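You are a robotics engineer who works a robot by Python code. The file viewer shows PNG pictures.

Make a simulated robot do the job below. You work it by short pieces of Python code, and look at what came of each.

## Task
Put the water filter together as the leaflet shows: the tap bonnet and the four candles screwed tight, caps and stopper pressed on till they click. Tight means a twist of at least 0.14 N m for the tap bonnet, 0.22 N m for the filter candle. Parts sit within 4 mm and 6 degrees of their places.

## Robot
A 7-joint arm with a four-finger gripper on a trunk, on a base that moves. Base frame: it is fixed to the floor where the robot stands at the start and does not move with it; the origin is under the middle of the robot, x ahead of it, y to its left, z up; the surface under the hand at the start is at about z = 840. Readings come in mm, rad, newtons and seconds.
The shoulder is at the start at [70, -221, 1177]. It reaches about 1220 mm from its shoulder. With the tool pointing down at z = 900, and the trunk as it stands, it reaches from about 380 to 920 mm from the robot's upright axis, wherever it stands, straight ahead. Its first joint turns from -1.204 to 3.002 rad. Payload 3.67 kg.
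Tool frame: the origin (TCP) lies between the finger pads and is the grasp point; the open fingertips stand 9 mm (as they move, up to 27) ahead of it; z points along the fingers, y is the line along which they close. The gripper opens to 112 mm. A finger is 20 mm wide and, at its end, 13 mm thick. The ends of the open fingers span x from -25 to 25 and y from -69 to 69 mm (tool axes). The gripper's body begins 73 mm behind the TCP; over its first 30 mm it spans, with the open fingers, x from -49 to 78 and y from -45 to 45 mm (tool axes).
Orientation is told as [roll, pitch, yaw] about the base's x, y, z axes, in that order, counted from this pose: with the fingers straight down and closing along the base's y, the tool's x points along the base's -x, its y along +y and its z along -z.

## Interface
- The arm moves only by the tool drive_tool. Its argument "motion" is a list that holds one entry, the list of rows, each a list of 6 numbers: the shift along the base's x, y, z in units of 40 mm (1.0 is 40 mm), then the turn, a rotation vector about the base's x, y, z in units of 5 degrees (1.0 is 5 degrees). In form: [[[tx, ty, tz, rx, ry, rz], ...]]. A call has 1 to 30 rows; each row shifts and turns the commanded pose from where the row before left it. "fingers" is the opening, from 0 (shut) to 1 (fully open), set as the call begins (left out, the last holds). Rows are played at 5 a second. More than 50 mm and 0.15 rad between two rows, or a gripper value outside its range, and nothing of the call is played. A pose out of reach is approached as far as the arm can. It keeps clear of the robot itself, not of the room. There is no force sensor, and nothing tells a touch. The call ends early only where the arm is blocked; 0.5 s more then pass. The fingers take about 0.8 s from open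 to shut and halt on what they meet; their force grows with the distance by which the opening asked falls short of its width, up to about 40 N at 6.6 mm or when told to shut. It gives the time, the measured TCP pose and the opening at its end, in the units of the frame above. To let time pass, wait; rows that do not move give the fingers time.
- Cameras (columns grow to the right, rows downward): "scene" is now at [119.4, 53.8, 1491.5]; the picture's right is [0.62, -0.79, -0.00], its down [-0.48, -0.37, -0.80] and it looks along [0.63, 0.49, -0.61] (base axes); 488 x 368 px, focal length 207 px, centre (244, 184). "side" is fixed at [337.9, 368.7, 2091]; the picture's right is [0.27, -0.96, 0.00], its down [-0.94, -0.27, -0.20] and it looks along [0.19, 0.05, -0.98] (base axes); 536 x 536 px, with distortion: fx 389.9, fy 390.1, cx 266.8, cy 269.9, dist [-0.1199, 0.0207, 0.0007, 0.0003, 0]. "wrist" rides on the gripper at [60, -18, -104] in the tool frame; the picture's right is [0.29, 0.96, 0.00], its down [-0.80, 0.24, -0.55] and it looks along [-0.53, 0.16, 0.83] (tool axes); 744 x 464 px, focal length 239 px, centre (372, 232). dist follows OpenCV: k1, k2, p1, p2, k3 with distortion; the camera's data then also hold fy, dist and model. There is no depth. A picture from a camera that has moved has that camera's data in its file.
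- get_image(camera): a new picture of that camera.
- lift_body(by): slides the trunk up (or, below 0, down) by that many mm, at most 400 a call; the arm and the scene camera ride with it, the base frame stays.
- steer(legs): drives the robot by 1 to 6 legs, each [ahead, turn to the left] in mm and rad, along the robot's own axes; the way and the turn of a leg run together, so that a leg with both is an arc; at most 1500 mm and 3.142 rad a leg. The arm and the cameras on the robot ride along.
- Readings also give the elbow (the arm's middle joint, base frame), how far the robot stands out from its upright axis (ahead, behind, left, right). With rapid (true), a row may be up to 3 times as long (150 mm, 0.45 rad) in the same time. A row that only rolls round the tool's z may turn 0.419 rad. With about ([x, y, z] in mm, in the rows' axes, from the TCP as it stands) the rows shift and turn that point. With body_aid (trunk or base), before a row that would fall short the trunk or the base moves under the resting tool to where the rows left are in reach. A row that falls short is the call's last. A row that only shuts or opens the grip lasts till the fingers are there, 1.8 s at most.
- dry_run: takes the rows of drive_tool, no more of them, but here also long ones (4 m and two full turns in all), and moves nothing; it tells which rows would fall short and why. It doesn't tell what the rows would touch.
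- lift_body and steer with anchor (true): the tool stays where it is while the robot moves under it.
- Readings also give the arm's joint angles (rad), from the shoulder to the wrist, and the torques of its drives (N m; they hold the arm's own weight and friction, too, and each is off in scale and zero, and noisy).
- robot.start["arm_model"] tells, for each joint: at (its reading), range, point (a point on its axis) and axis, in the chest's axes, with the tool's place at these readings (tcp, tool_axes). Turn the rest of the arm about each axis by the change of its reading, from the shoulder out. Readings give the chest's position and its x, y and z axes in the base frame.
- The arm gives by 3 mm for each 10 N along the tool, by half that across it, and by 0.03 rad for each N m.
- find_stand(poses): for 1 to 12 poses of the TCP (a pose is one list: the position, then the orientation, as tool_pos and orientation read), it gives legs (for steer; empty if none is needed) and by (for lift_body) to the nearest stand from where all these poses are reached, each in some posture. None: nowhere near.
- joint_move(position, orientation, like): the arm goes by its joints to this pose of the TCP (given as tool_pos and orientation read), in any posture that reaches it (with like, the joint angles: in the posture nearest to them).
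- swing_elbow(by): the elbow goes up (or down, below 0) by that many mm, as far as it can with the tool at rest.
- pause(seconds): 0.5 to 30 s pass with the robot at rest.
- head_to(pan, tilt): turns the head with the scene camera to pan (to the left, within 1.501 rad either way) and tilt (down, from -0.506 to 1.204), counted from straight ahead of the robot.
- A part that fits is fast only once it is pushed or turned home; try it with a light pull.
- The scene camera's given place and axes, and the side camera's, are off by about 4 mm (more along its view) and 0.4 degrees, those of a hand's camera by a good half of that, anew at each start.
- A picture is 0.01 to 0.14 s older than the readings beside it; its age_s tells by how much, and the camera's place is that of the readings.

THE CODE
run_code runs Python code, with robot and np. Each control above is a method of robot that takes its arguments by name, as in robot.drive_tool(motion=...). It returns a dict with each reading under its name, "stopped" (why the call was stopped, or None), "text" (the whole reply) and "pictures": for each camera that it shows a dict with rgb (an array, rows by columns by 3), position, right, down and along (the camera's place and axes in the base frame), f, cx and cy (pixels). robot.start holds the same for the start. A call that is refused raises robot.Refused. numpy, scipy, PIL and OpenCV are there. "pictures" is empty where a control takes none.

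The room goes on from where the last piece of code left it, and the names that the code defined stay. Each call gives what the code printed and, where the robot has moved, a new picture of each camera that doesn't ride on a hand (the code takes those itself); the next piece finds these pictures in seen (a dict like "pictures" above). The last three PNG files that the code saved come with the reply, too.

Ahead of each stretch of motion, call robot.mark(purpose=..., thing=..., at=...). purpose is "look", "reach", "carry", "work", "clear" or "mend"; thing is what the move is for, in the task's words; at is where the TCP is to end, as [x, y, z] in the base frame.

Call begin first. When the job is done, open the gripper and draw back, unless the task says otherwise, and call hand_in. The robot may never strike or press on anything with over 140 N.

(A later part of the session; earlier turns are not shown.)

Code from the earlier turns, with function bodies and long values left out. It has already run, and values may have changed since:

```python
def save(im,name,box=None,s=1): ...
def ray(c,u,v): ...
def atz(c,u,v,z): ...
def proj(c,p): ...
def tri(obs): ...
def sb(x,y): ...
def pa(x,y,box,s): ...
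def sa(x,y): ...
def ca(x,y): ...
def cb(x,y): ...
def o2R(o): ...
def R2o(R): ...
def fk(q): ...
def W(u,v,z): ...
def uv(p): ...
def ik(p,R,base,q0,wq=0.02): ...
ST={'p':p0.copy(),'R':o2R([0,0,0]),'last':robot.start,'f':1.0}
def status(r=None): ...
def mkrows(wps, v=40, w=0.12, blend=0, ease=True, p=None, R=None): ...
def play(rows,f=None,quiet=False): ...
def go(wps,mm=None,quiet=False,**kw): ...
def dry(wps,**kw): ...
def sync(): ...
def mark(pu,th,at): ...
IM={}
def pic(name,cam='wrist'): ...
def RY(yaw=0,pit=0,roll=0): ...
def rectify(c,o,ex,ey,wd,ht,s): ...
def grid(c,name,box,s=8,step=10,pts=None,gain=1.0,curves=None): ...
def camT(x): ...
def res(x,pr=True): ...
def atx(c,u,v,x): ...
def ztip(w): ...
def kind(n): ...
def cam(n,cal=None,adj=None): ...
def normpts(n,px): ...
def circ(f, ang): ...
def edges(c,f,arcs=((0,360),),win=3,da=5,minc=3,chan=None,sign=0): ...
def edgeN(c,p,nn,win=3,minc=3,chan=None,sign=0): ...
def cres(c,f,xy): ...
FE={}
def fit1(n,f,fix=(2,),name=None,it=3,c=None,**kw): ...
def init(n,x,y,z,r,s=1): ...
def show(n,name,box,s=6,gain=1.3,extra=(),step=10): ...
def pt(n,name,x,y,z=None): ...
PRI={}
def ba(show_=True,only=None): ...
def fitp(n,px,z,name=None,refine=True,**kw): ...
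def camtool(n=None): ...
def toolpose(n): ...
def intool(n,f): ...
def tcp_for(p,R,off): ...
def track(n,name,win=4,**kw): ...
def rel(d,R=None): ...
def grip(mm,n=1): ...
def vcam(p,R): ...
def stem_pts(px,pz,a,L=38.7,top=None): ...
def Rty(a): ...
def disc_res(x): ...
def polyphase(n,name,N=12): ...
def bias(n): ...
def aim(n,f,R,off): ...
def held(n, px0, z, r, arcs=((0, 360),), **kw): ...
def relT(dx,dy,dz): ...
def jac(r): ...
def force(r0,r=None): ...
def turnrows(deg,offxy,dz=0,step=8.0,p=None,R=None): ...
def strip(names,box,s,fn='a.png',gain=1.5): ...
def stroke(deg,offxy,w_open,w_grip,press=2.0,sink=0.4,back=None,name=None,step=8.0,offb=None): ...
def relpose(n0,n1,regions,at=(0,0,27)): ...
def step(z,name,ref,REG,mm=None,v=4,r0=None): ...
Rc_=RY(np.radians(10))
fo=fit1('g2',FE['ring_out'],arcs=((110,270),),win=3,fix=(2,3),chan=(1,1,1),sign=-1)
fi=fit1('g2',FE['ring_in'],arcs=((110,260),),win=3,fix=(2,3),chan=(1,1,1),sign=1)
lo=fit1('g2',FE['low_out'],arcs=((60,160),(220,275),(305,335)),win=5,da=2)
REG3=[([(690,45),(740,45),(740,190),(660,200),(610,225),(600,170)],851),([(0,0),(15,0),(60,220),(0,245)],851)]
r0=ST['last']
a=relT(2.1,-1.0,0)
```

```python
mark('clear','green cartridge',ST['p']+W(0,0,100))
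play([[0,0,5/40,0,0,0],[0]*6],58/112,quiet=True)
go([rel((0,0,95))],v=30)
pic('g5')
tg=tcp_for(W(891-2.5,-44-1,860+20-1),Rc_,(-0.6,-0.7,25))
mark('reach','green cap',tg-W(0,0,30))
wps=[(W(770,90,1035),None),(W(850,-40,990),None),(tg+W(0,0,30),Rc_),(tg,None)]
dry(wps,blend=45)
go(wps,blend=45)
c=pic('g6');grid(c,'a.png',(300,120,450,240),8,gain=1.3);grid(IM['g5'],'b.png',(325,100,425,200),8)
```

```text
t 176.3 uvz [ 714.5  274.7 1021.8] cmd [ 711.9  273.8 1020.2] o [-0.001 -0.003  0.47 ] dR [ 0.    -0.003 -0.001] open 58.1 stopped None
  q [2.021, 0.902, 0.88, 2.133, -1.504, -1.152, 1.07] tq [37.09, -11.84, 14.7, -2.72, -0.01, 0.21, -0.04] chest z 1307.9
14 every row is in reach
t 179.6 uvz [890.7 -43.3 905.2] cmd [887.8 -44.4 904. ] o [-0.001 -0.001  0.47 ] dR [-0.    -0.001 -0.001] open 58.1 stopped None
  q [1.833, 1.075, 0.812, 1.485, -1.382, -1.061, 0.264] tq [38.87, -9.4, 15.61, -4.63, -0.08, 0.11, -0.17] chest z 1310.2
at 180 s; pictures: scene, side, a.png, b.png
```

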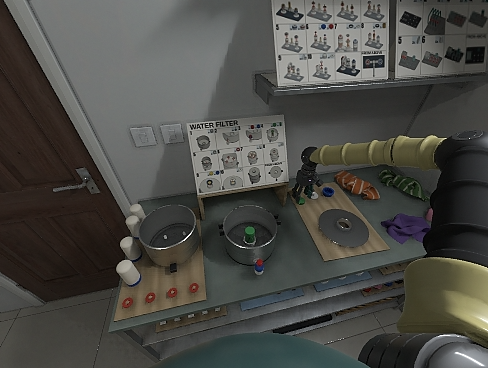

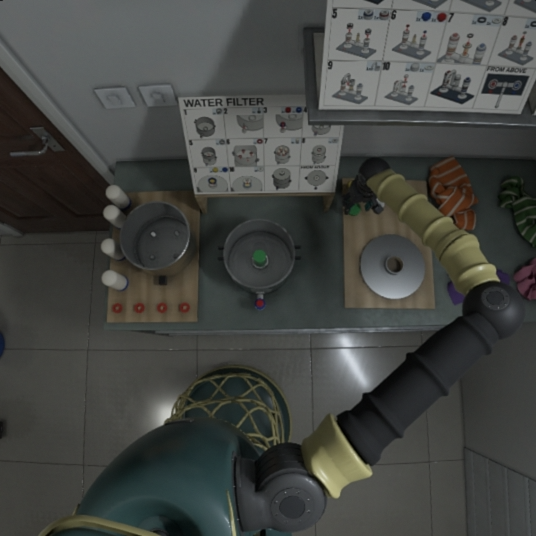

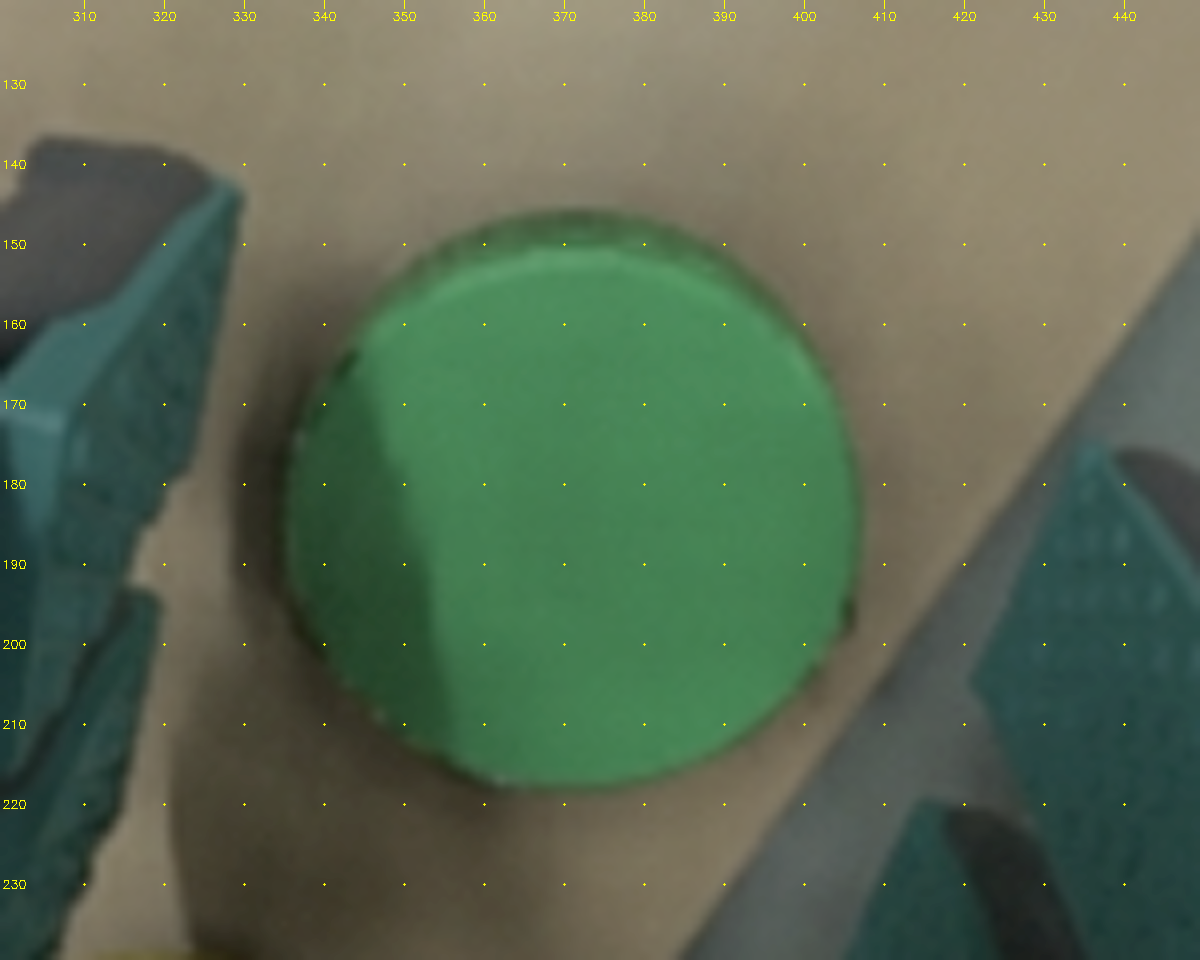

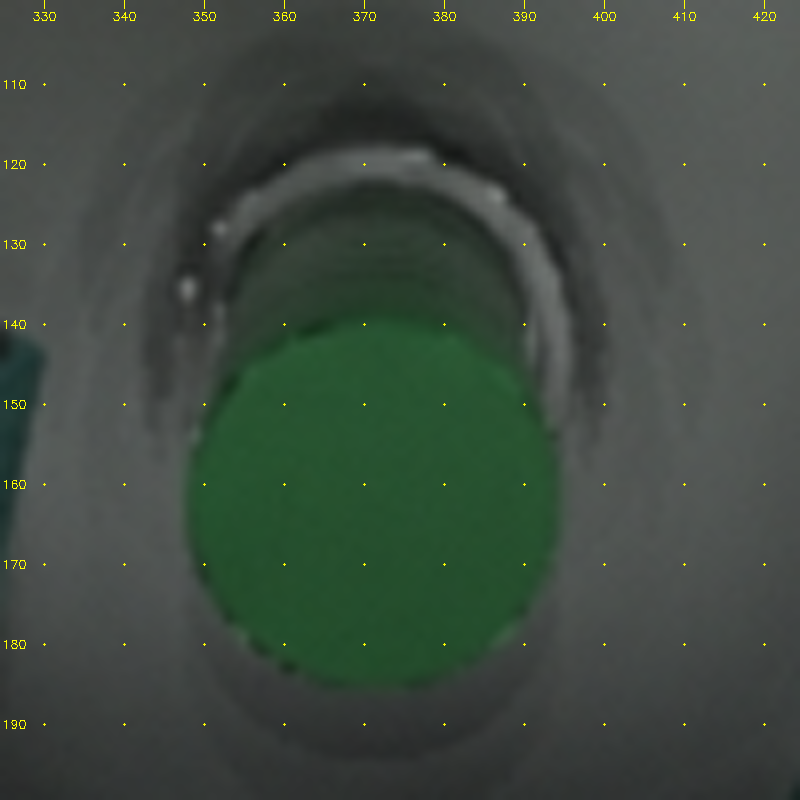

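```python
track('g6','gcap_top',arcs=((-90,100),),win=3,chan=(-1,1,0),minc=1)
fit1('g6',[*FE['gcap_top'][:2],848,23.7],name='gcap_bot',arcs=((130,250),),win=3,chan=(-1,1,0),minc=1,fix=(2,3))
PRI['gcap_bot','gcap_top']=((.1,.1,30),[0,0,-12])
fit1('g5',[715.5,274.7,926,19.7],name='cartin_top',win=4,chan=(-1,1,0),minc=1)
ba(only=['gcap','cartin'])
print(intool('g6',FE['gcap_top']).round(2),intool('g6',FE['gcap_bot']).round(2))
zt=FE['gcap_top'][2]-848
tg=aim('g6',FE['gcap_top'],Rc_,(-0.6,-0.6,26.6+2.2-zt))
go([(tg+W(0,0,16),Rc_),(tg,None)],v=12,mm=55,blend=6)
grip(39)
c=pic('g7');grid(c,'a.png',(300,130,450,280),7,gain=1.3)
```

```text
g6 gcap_top [890.89 -43.36 860.4   23.68] n 38 / 38 rms 0.18
g6 gcap_bot [891.45 -43.19 848.    23.7 ] n 19 / 24 rms 0.31
g5 cartin_top [715.46 274.71 926.    19.71] n 69 / 72 rms 0.19
wrist cal [0.3471 1.8597 0.2763 0.0029 0.0007 0.0011] sd [0.4892 0.7131 0.7913 0.0014 0.0013 0.0013]
cartin_top [715.5 274.7 926.   19.7] sd [1.4 1.2 3.  0.3] 1
gcap_bot   [891.2 -43.7 848.5  23.5] sd [0.6 0.7 1.6 0.3] 1
gcap_top   [891.2 -43.7 860.2  23.5] sd [0.6 0.7 1.2 0.1] 3
  big ('t1', 'cup_in') 4.9
  big ('p5', 'tap_top') 4.5
[-0.65 -0.42 43.43] [-0.65 -0.4  55.16]
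t 181.4 uvz [890.4 -44.2 878.5] cmd [887.8 -44.3 877.1] o [-0.001 -0.001  0.47 ] dR [-0.    -0.001 -0.001] open 55.2 stopped None
  q [1.796, 1.056, 0.798, 1.466, -1.375, -1.016, 0.26] tq [40.34, -8.54, 15.32, -4.54, 0.16, 0.18, -0.2] chest z 1310.2
t 182.6 uvz [890.3 -44.5 878.9] cmd [887.8 -44.3 877.1] o [ 0.001 -0.001  0.47 ] dR [ 0.001 -0.    -0.001] open 46.0 stopped None
  q [1.798, 1.056, 0.798, 1.464, -1.372, -1.018, 0.257] tq [39.81, -9.71, 14.44, -5.46, 0.22, 0.06, 0.0] chest z 1310.2
at 183 s; pictures: scene, side, a.png
```

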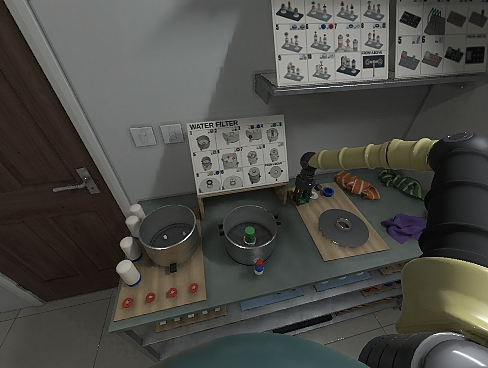

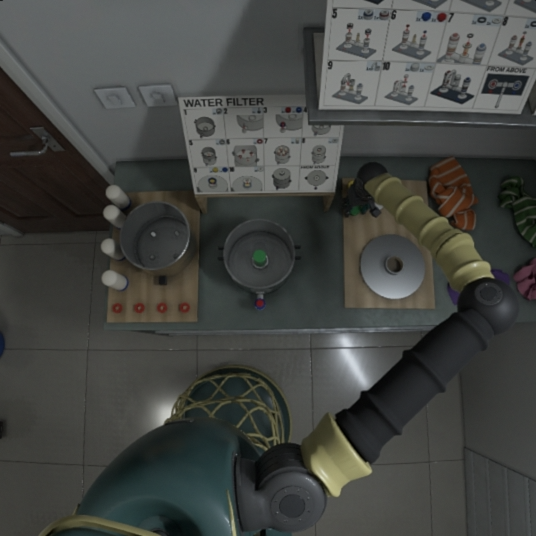

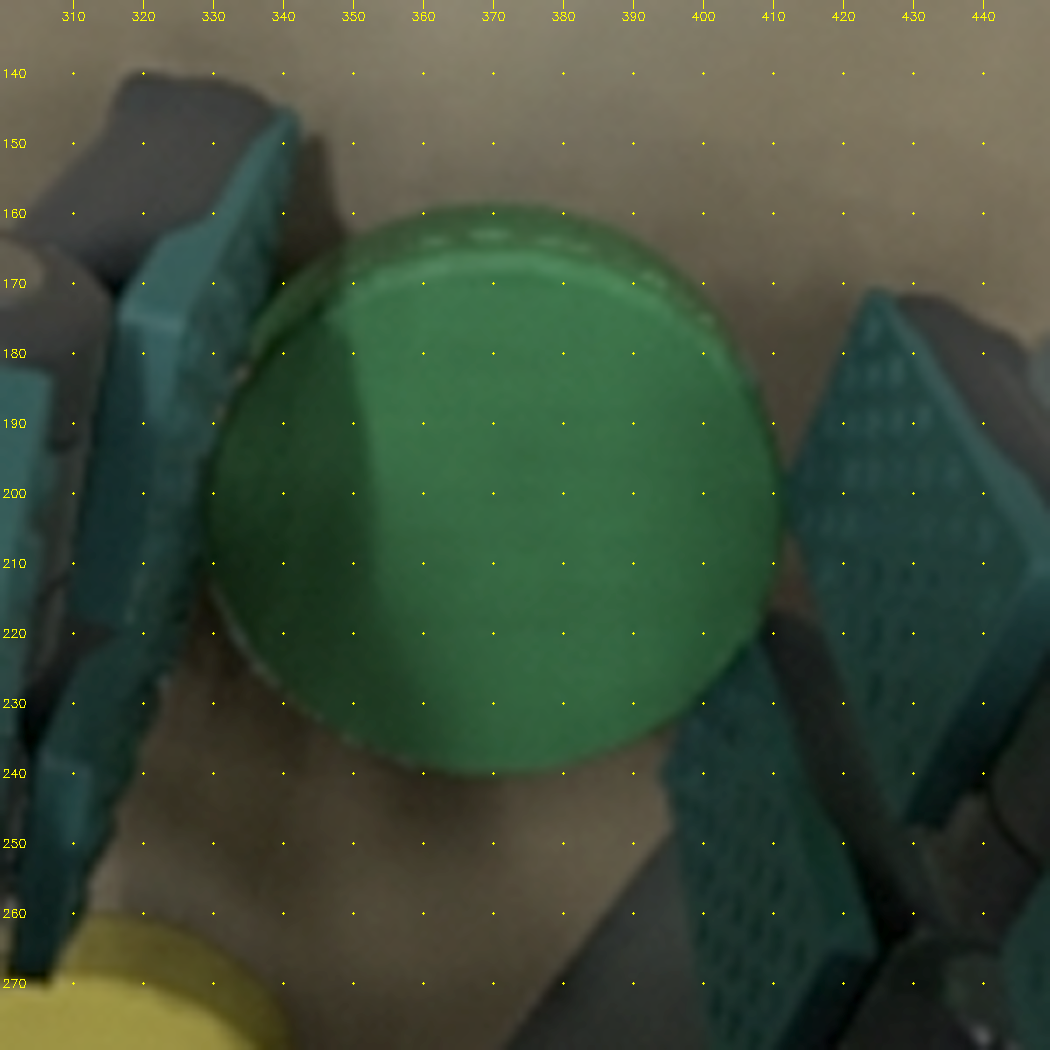

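```python
tg=tcp_for(W(715.5-2.5,274.7-1,926+40-1.4),Rc_,(-0.6,-0.6,28.6))
mark('carry','green cap',tg-W(0,0,48))
wps=[rel((-10,0,70)),(W(805,30,1025),None),(tg+W(0,-20,36),None),(tg,None)]
dry(wps,blend=45)
go(wps,blend=45)
c=pic('g8');grid(c,'a.png',(320,110,425,250),8,gain=1.5)
f=fit1('g8',FE['cartin_top'],arcs=((130,255),),win=3,chan=(-1,1,0),minc=0.7,fix=(2,3));print(intool('g8',f).round(2))
fo=fit1('g8',FE['ring_out'],arcs=((110,270),),win=3,fix=(2,3),chan=(1,1,1),sign=-1);print(intool('g8',fo).round(2))
for n in ('g7','g8'):
  print(held(n,(370,203),17,23.6,arcs=((110,250),),chan=(-1,1,0),win=3,da=5,fix=(2,3),minc=.7),held(n,(370,195),28.6,23.6,arcs=((-60,70),),chan=(-1,1,0) if n=='g7' else None,win=2,da=5,fix=(2,3),minc=.7))
```

```text
15 every row is in reach
t 186.2 uvz [714.1 274.7 993.7] cmd [712.3 274.2 993.2] o [ 0.001 -0.001  0.47 ] dR [ 0.001 -0.    -0.001] open 46.0 stopped None
  q [1.983, 0.888, 0.857, 2.121, -1.545, -1.11, 1.084] tq [37.76, -9.46, 15.45, -1.14, 0.22, 0.26, -0.18] chest z 1310.5
g8 None [715.55 275.29 926.    19.71] n 16 / 25 rms 0.48
[-1.23 -0.26 67.2 ]
g8 None [715.1  274.78 867.    26.15] n 31 / 32 rms 0.35
[ -0.69  -0.77 126.2 ]
g7 None [ -1.06   1.03 -17.    23.6 ] n 27 / 27 rms 0.21
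g7 None [ -1.27   1.15 -28.6   23.6 ] n 24 / 26 rms 0.29
[-1.06317954 -1.03264754 17.         23.6       ] [-1.26586587 -1.15140835 28.6        23.6       ]
g8 None [ -0.71   0.95 -17.    23.6 ] n 23 / 28 rms 0.4
g8 None [ -1.06   0.89 -28.6   23.6 ] n 21 / 25 rms 0.16
[-0.70804474 -0.94914125 17.         23.6       ] [-1.05500451 -0.88968032 28.6        23.6       ]
at 186 s; pictures: scene, side, a.png
```

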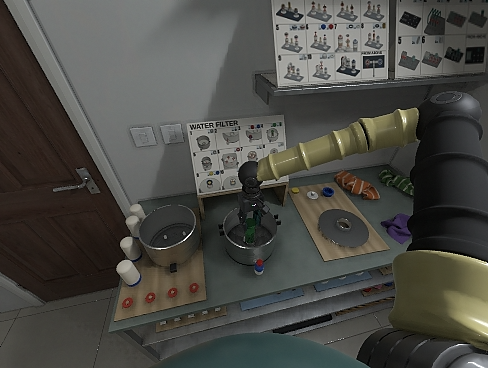

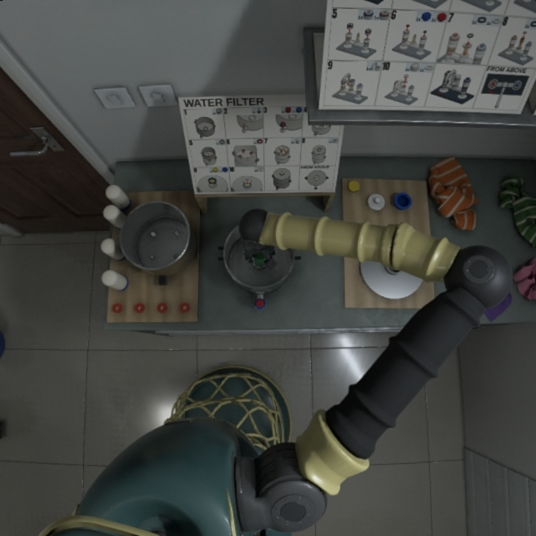

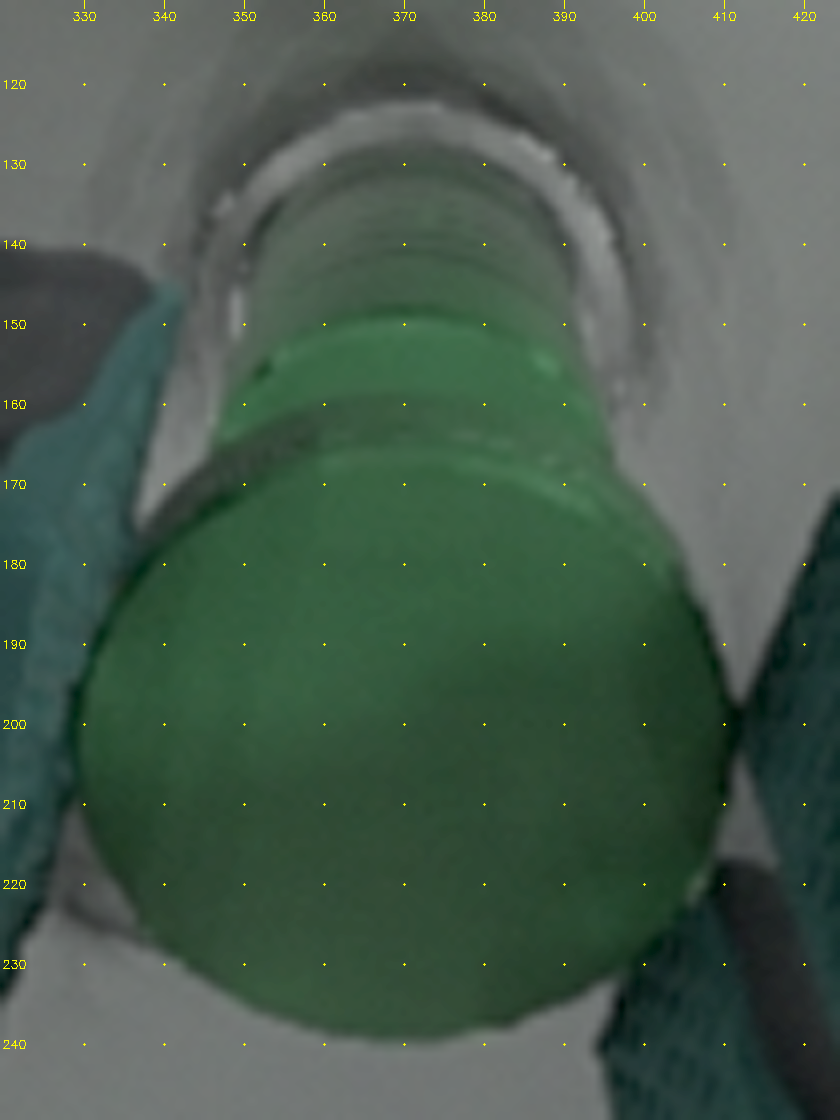

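```python
r0=ST['last'];a=relT(0,0.3,0)
go([(a+W(0,0,-14),None),(a+W(0,0,-42),None)],v=9);print(force(r0))
c=pic('g9');save(c,'a.png',None,1.5)
```

```text
t 187.9 uvz [715.5 274.3 953.6] cmd [712.3 274.5 951.2] o [ 0.001 -0.001  0.47 ] dR [ 0.001 -0.    -0.001] open 46.0 stopped None
  q [1.927, 0.867, 0.833, 2.1, -1.599, -1.059, 1.105] tq [38.73, -8.86, 15.63, -1.3, 0.2, -0.15, -0.24] chest z 1309.7
[ 0.4  1.8 -2.3]
at 188 s; pictures: scene, side, a.png
```

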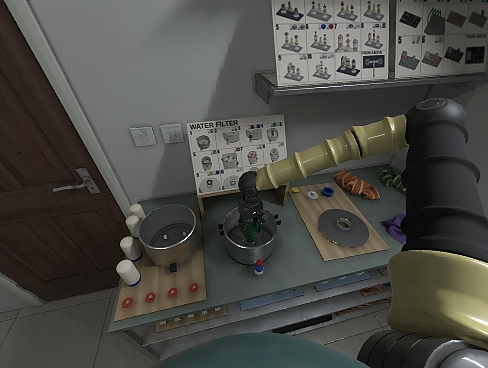

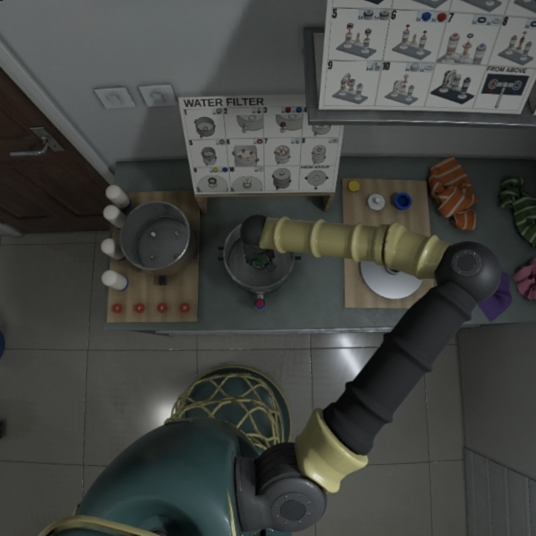

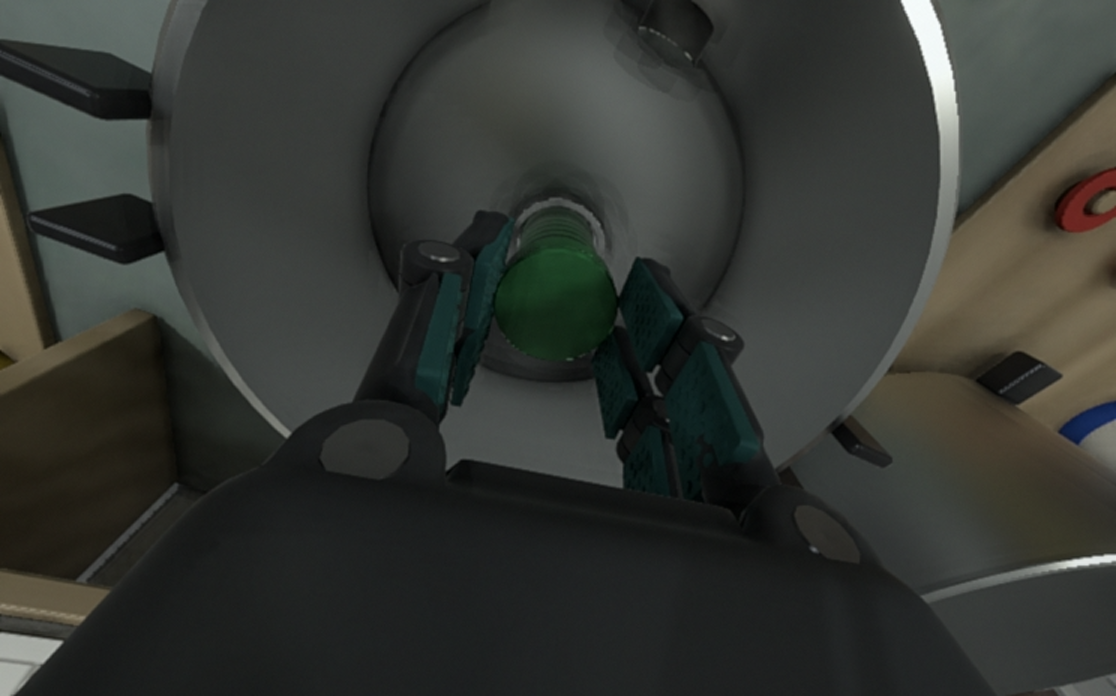

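```python
REG3=[([(92,60),(105,0),(145,0),(122,60),(118,130),(135,190),(195,280),(180,295),(120,210),(95,130)],962),([(585,0),(635,0),(648,90),(630,190),(590,255),(565,262),(605,190),(615,100)],962),([(235,120),(260,50),(310,2),(335,2),(275,60),(258,120),(270,170),(250,170)],852),([(485,120),(475,60),(492,55),(508,120),(495,180),(478,175)],852),([(700,110),(742,105),(742,165),(700,160)],856)]
mark('work','green cap',relT(0,0,-6))
z0=ST['p'][2]
step(z0-7,'g10','g9',REG3,r0=r0,v=3.5);step(z0-15.5,'g11','g9',REG3,r0=r0,v=4)
strip(['g9','g10','g11'],(335,120,405,250),7,gain=1.6)
```

```text
g10 cmd 944.2 dev [-0.3   0.44  3.59] actual 947.8 read 949.4 F [-0.2 -0.4  7. ] open 46.0 [-0.0002 -0.0017  0.0001]
g11 cmd 935.7 dev [-0.13  0.43 10.82] actual 946.5 read 948.2 F [-0.4 -3.7 24.9] open 46.0 [ 0.0015 -0.0058  0.0002]
at 189 s; pictures: scene, side, a.png
```

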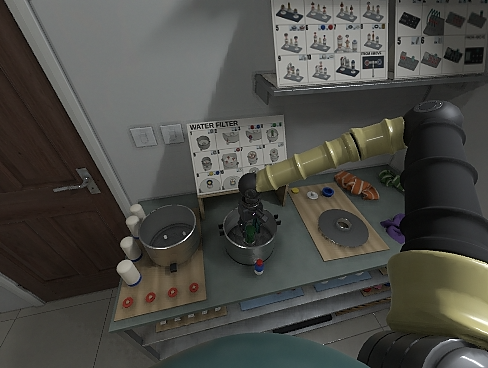

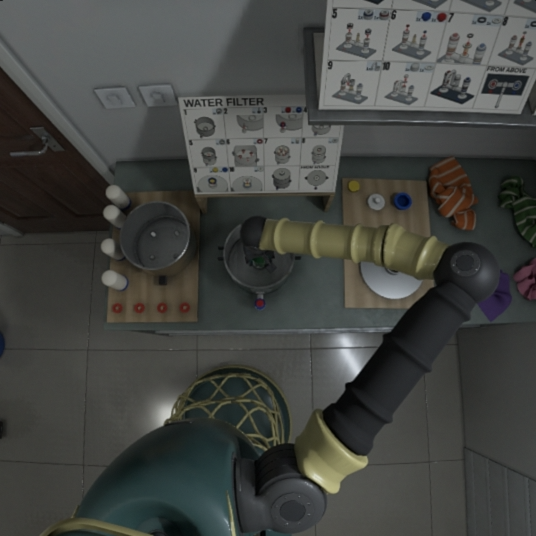

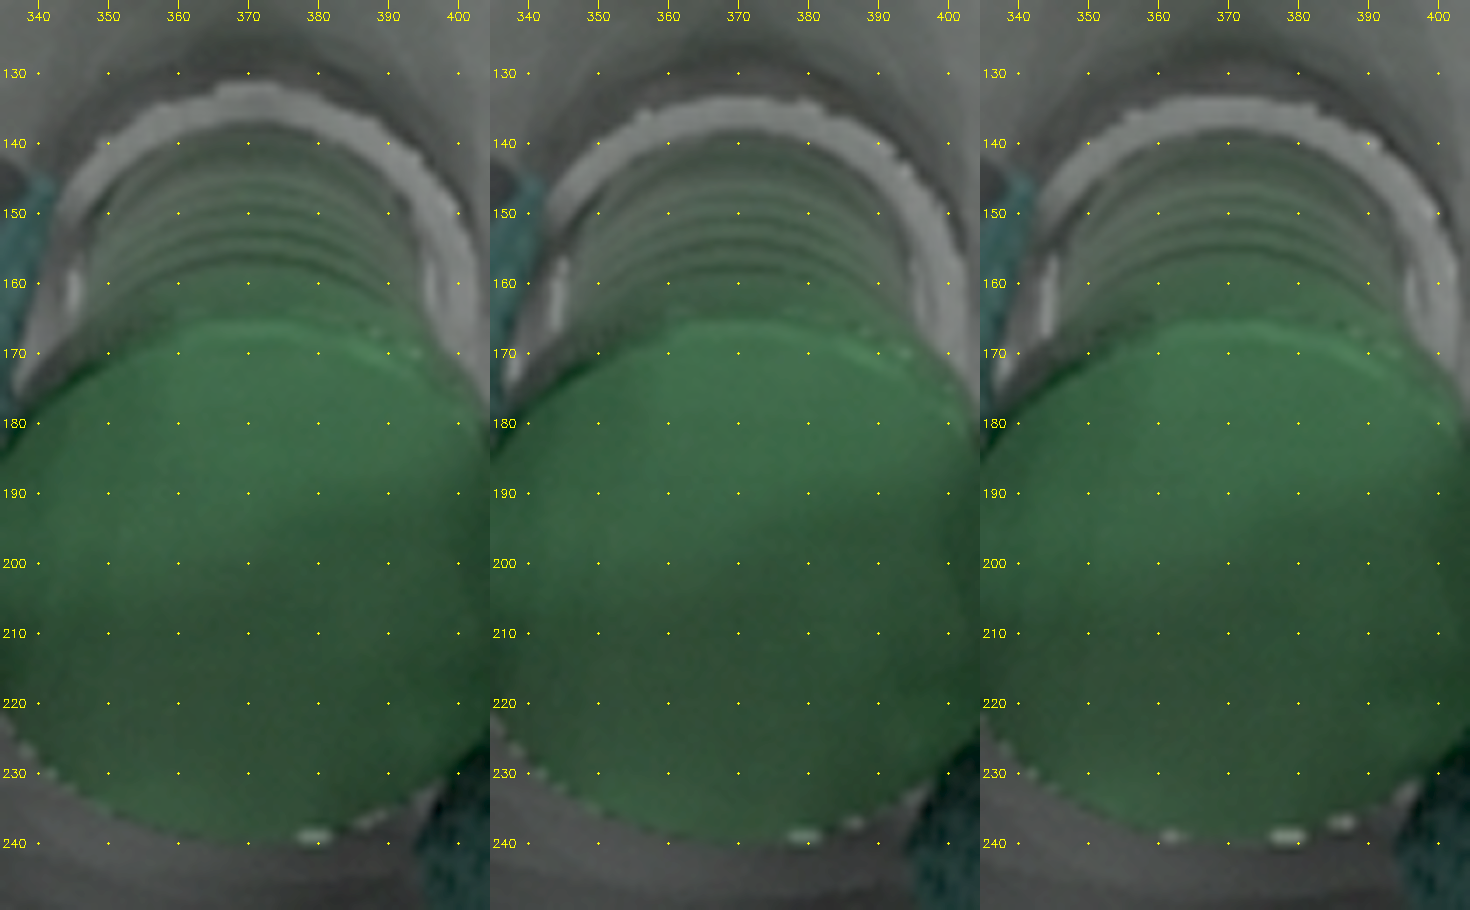

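```python
d=step(948.3,'g12','g9',REG3,r0=r0,v=4)
if d[2]>-0.5: d=step(953,'g13','g9',REG3,r0=r0,v=3)
strip(['g11','g12']+(['g13'] if 'g13' in IM else []),(335,120,405,180),8,gain=1.6)
```

```text
g12 cmd 948.3 dev [-0.48  0.96 -0.06] actual 948.2 read 951.2 F [-1.3  2.1 -1.9] open 46.0 [-0.0001  0.0004  0.0002]
g13 cmd 953 dev [-0.49  1.06 -0.17] actual 952.8 read 955.2 F [-0.3  1.1 -1. ] open 46.0 [-0.0001 -0.0004 -0.0003]
at 191 s; pictures: scene, side, a.png
```

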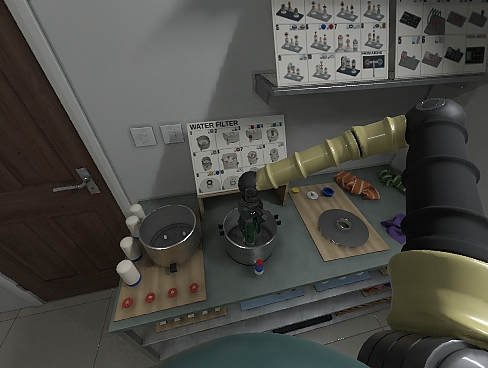

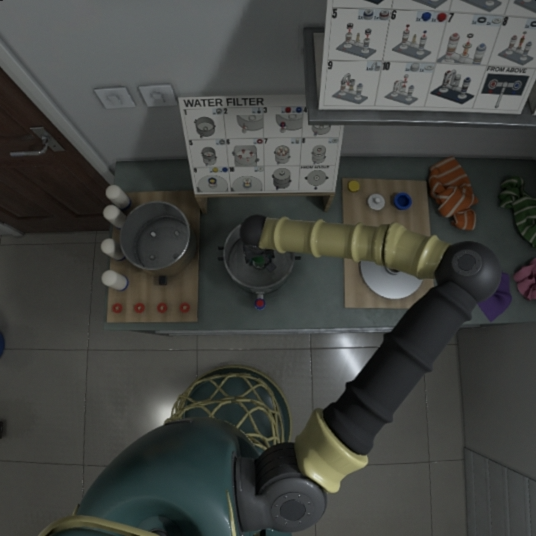

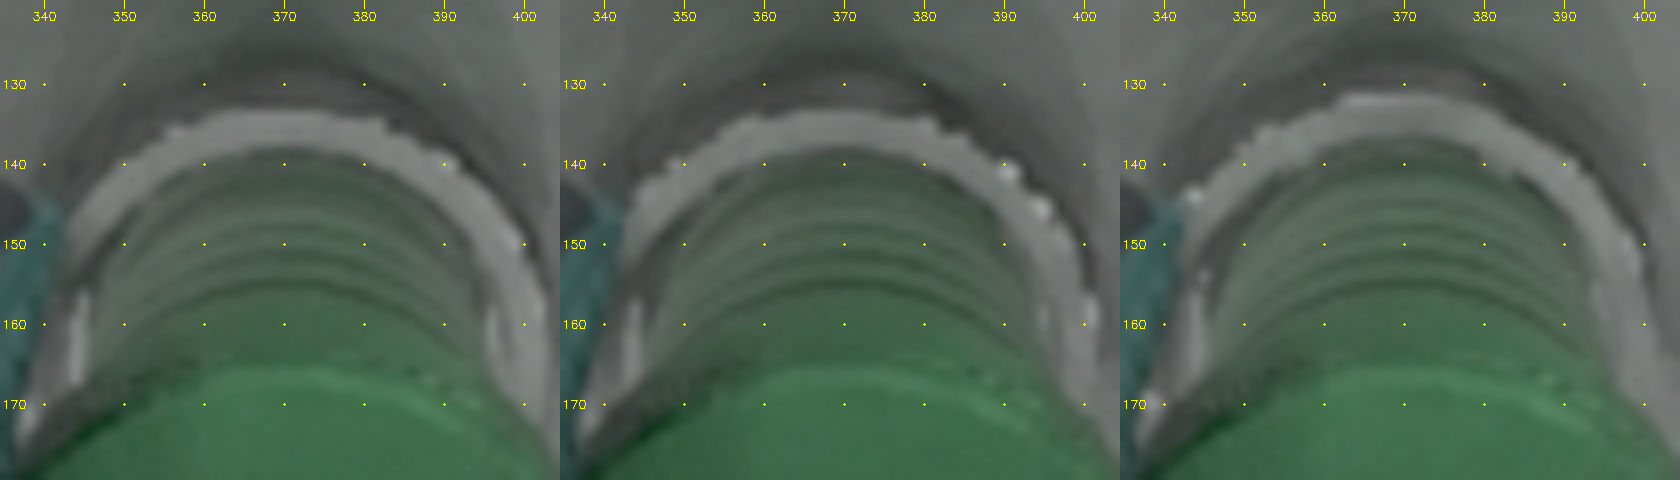

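```python
a=relT(0,-0.5,0);go([(np.array([a[0],a[1],945.2]),None)],v=3.5,ease=False,quiet=True)
mark('clear','green cap',ST['p']+W(0,0,90))
play([[0,0,2/40,0,0,0],[0]*6],56/112,quiet=True)
go([rel((0,0,40)),rel((-5,25,110))],v=30,blend=20)
c=pic('u0');save(c,'a.png',None,2)
grid(IM['l0'],'b.png',(510,0,744,190),6,gain=1.5)
grid(pic('s3','scene'),'c.png',(105,190,215,320),11,gain=1.4)
```

```text
t 195.2 uvz [ 709.7  298.6 1059.1] cmd [ 707.3  299.  1057.2] o [ 0.002 -0.004  0.47 ] dR [ 0.004 -0.003 -0.001] open 56.1 stopped None
  q [2.068, 0.866, 0.908, 2.143, -1.442, -1.176, 1.096] tq [36.92, -10.38, 15.67, -4.23, 0.1, 0.26, -0.05] chest z 1308.0
at 195 s; pictures: scene, side, a.png, b.png, c.png
```

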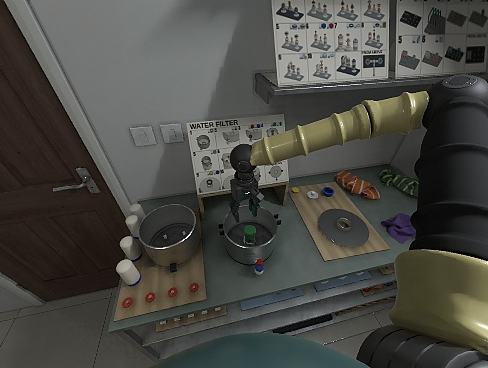

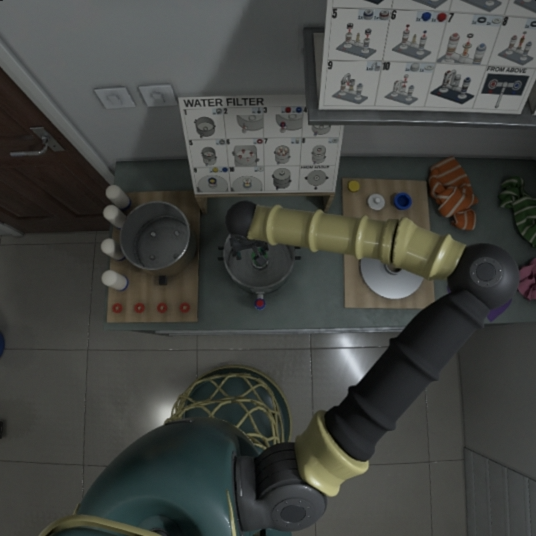

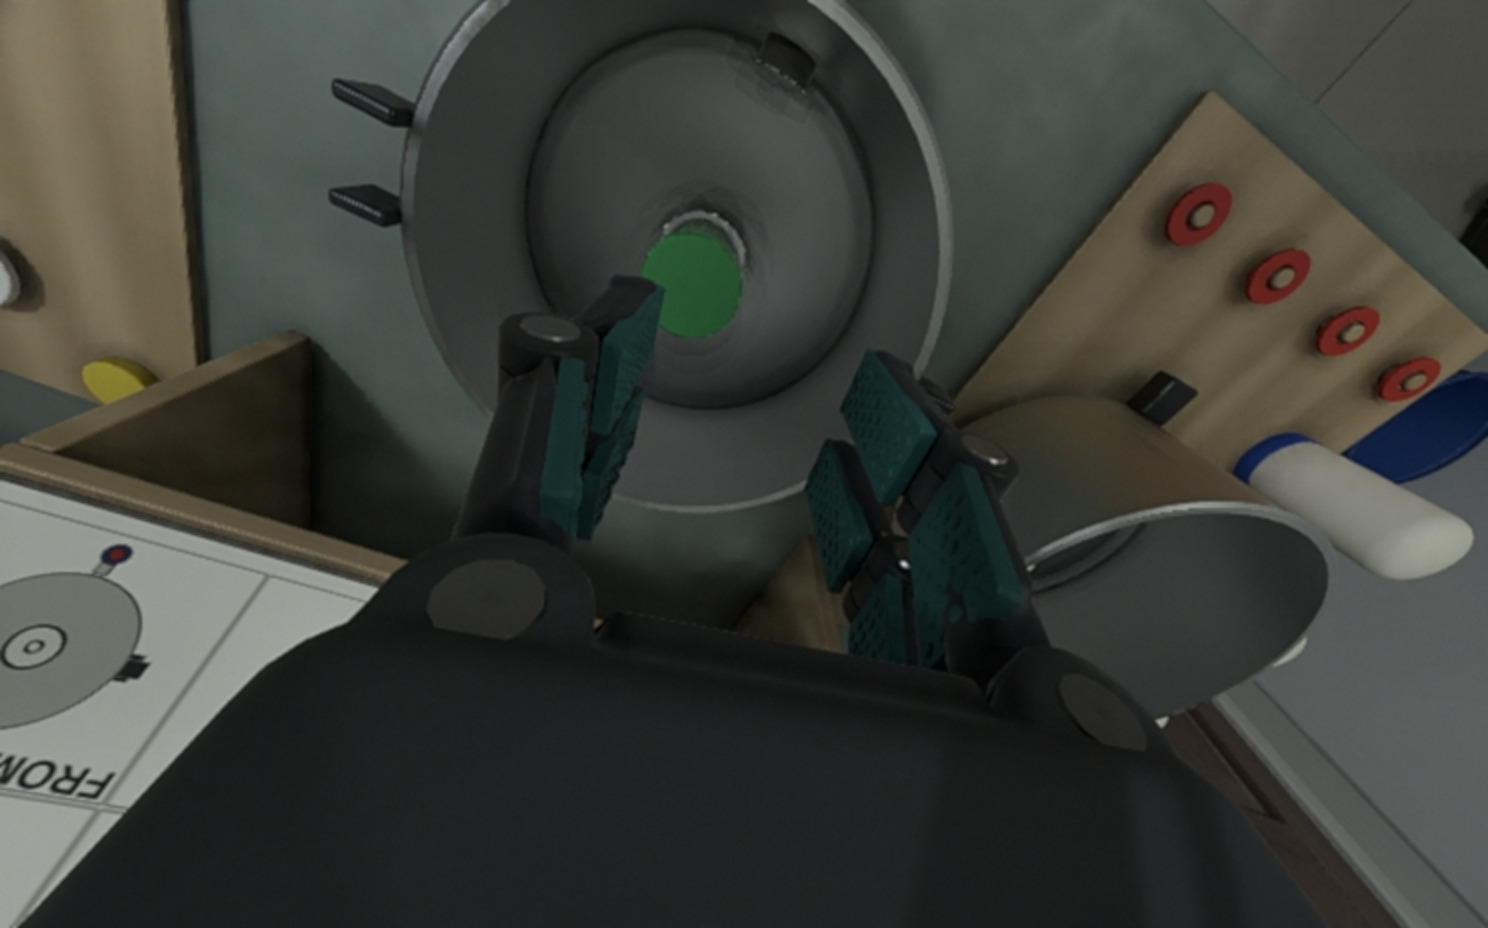

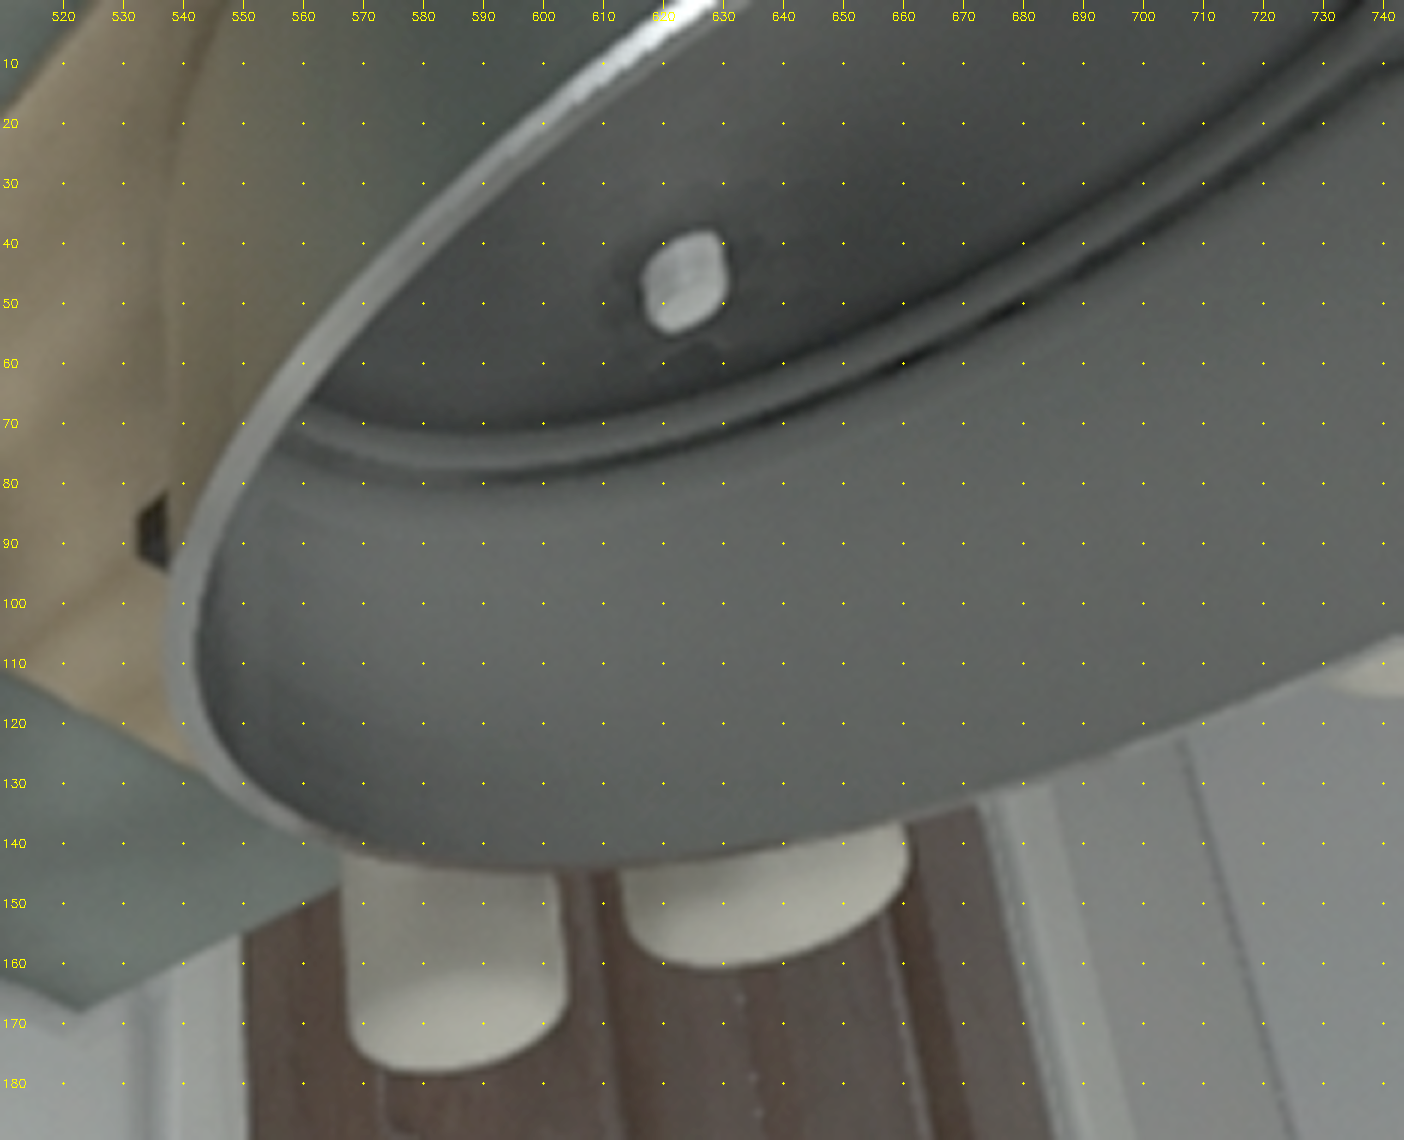

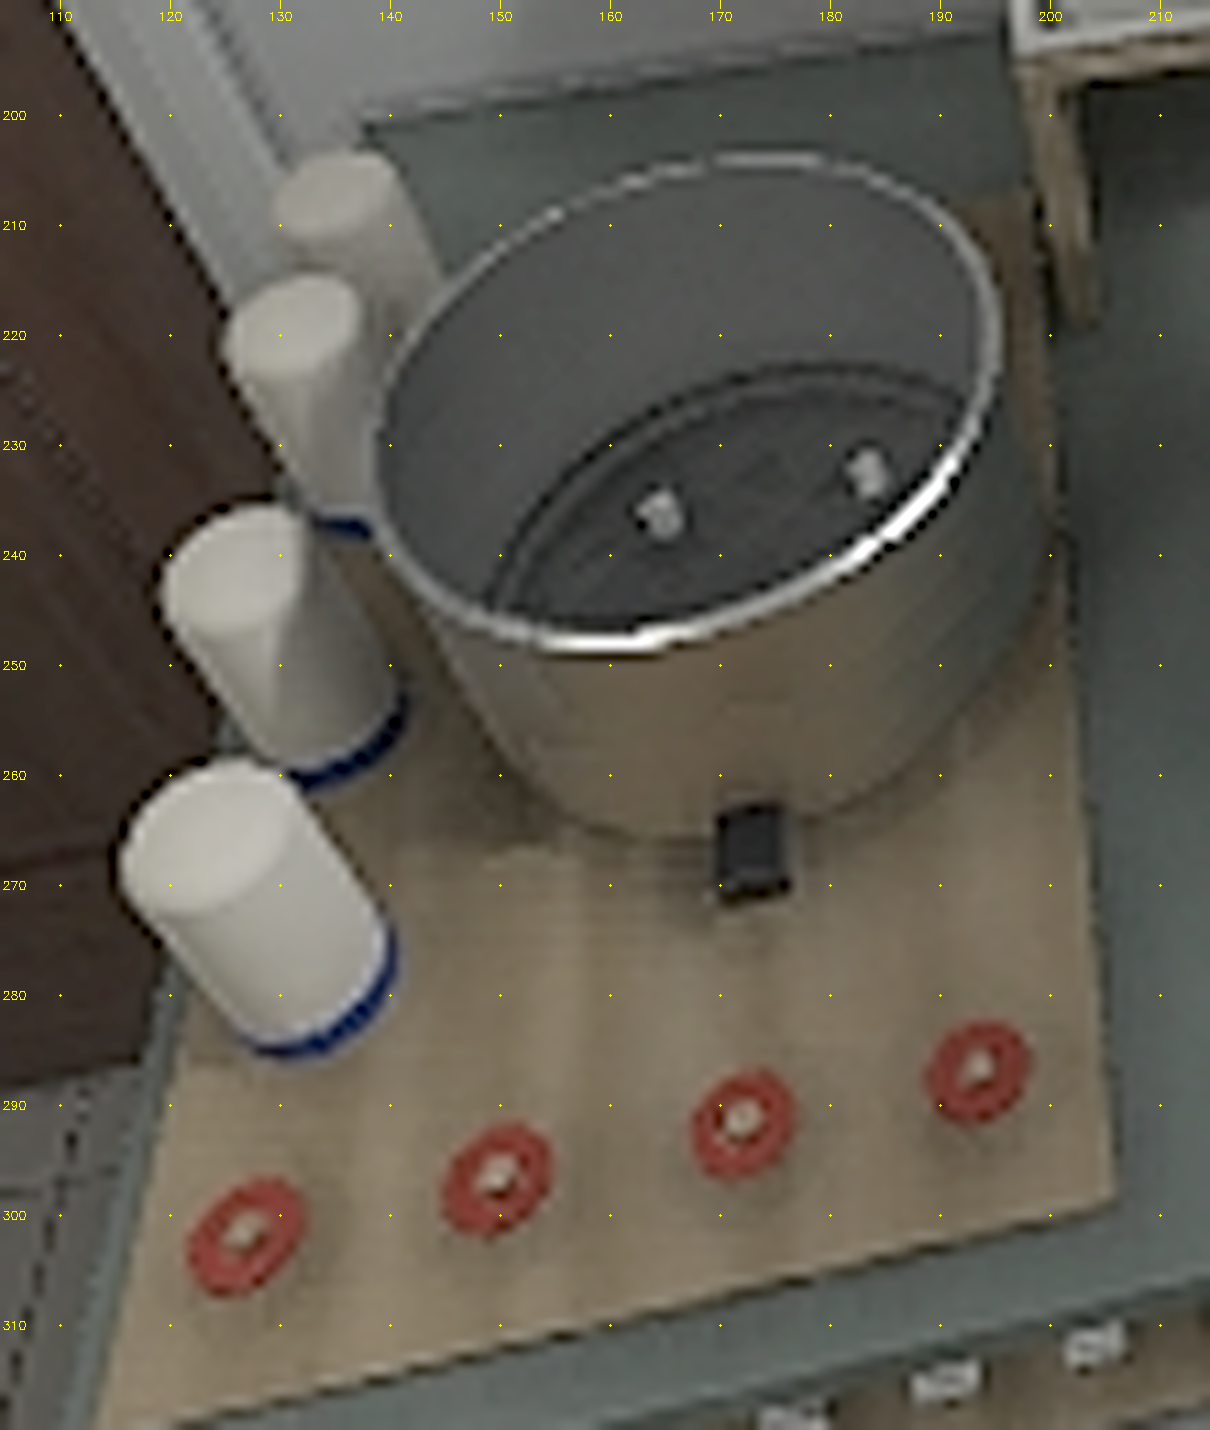

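```python
fitp('l0',[(542,110),(546,88),(560,66.5),(590,32),(628,2),(548,128),(570,140.5),(600,143.3),(660,135.5)],985,'up_in',arcs=((-140,70),),da=2,win=2)
fitp('u0',[(664,285),(656,268),(630,255.5),(595,255.5),(555,265),(520,282),(655,313),(625,338)],985,'up_in',arcs=((50,240),),da=2,win=2)
fitp('l0',[(537.5,110),(541,88),(556,64),(586,30),(620,1),(545,130),(565,141)],985,'up_out',arcs=((-140,0),),da=2,win=1.5)
PRI['up_out','up_in']=((.1,.1,.1),[0,0,0]);PRI['up_rim','up_in']=((.1,.1,.1),[0,0,0])
fitp('s3',[(139,231),(146,216),(161,206),(175,204),(189,208.5),(194.5,220),(189.5,233.5),(176,244),(160,247.8),(146,244.5)],985,'up_rim',refine=False)
lo=[715.8,274.7,963.5,108.3]
fit1('u0',lo,name='low2_out',arcs=((-20,40),(95,160),(230,300)),da=2,win=3);lo[3]=104
fit1('u0',lo,name='low2_in',arcs=((-20,40),(95,160),(230,300)),da=2,win=2)
fit1('g2',lo,name='low2_in',arcs=((60,160),(220,275),(305,335)),da=2,win=3)
fit1('g5',lo,name='low2_in',arcs=((70,160),(220,300)),da=2,win=3)
fit1('g8',lo,name='low2_in',arcs=((70,160),(220,300)),da=2,win=3)
PRI['low2_out','low2_in']=((.1,.1,.1),[0,0,0])
for i,(x,y) in enumerate([(1198,214),(1277,277),(1347,331),(1409,380)]):
    fit1('u0',init('u0',x,y,857,17,2),name=f'w{i}',win=3,chan=(1,-1,0),da=8)
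for i,(x,y) in enumerate([(184,307.2),(161.3,307.3),(138.7,307.4),(116.7,307.6)]):
    fit1('side0',init('side0',x,y,857,17),name=f'w{i}',win=1.5,chan=(1,-1,0),da=15)
for i,(x,y) in enumerate([(792,300),(866,322),(933,342)]):
    fit1('r5',init('r5',x,y,857,17,1.3),name=f'w{i}',win=3,chan=(1,-1,0),da=8,arcs=((60,300),))
ba(only=['up','low2','w'])
show('u0','a.png',(490,70,744,370),5)
show('u0','b.png',(150,0,490,270),4.5)
```

```text
l0 up_in [771.98 589.35 985.   104.06] n 65 / 79 rms 0.38
u0 up_in [775.01 586.66 985.   102.29] n 72 / 83 rms 0.23
l0 up_out [772.99 585.3  985.   106.7 ] n 48 / 48 rms 0.21
s3 up_rim [770.2  589.42 985.   104.64]
u0 low2_out [716.26 274.49 963.5  107.95] n 58 / 82 rms 0.47
u0 low2_in [716.06 274.02 963.5  103.58] n 80 / 84 rms 0.17
g2 low2_in [715.96 275.   963.5  104.07] n 59 / 61 rms 0.2
g5 low2_in [715.77 274.61 963.5  103.47] n 62 / 66 rms 0.17
g8 low2_in [715.76 275.02 963.5  103.52] n 58 / 59 rms 0.17
u0 w0 [566.89 519.22 857.    16.22] n 45 / 45 rms 0.26
u0 w1 [567.42 593.67 857.    16.32] n 43 / 45 rms 0.38
u0 w2 [567.68 668.59 857.    16.32] n 39 / 45 rms 0.37
u0 w3 [567.99 743.25 857.    16.41] n 34 / 45 rms 0.48
side0 w0 [569.64 518.26 857.    16.22] n 24 / 24 rms 0.07
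side0 w1 [570.2  592.3  857.    16.19] n 24 / 24 rms 0.04
side0 w2 [570.62 666.57 857.    16.3 ] n 24 / 24 rms 0.06
side0 w3 [571.27 740.09 857.    16.24] n 24 / 24 rms 0.07
r5 w0 [569.44 519.42 857.    17.71] n 25 / 30 rms 0.32
r5 w1 [570.69 593.72 857.    18.63] n 26 / 30 rms 0.44
r5 w2 [572.19 668.15 857.    19.81] n 23 / 29 rms 0.38
wrist cal [ 1.0275  1.54    0.4605  0.0032 -0.0004 -0.0016] sd [0.4617 0.6348 0.6673 0.0013 0.0012 0.0012]
low2_in    [715.1 274.5 963.9 103.2] sd [0.9 0.6 1.7 1. ] 4
low2_out   [715.1 274.6 963.9 107.4] sd [0.9 0.6 1.7 1. ] 1
up_in      [774.2 587.3 983.6 102.6] sd [1.2 2.2 1.6 0.8] 2
up_out     [774.1 587.3 983.5 108.6] sd [1.2 2.2 1.6 0.8] 1
up_rim     [774.2 587.3 983.6 104.7] sd [1.2 2.2 1.6 0.8] 1
w0         [566.9 516.3 859.7  16.4] sd [0.7 1.2 1.6 0.1] 3
w1         [567.3 590.2 858.8  16.6] sd [0.8 1.5 1.6 0.1] 3
w2         [567.5 664.6 858.5  16.5] sd [0.8 1.7 1.6 0.2] 3
w3         [567.8 737.5 859.4  16. ] sd [0.9 2.  1.7 0.2] 2
  big ('t1', 'cup_in') 4.9
  big ('p5', 'tap_top') 4.6
  big ('u0', 'w1') 4.2
  big ('u0', 'w2') 4.0
  big ('r5', 'w0') 4.1
  big ('r5', 'w1') 7.0
  big ('r5', 'w2') 8.8
at 195 s; pictures: a.png, b.png
```

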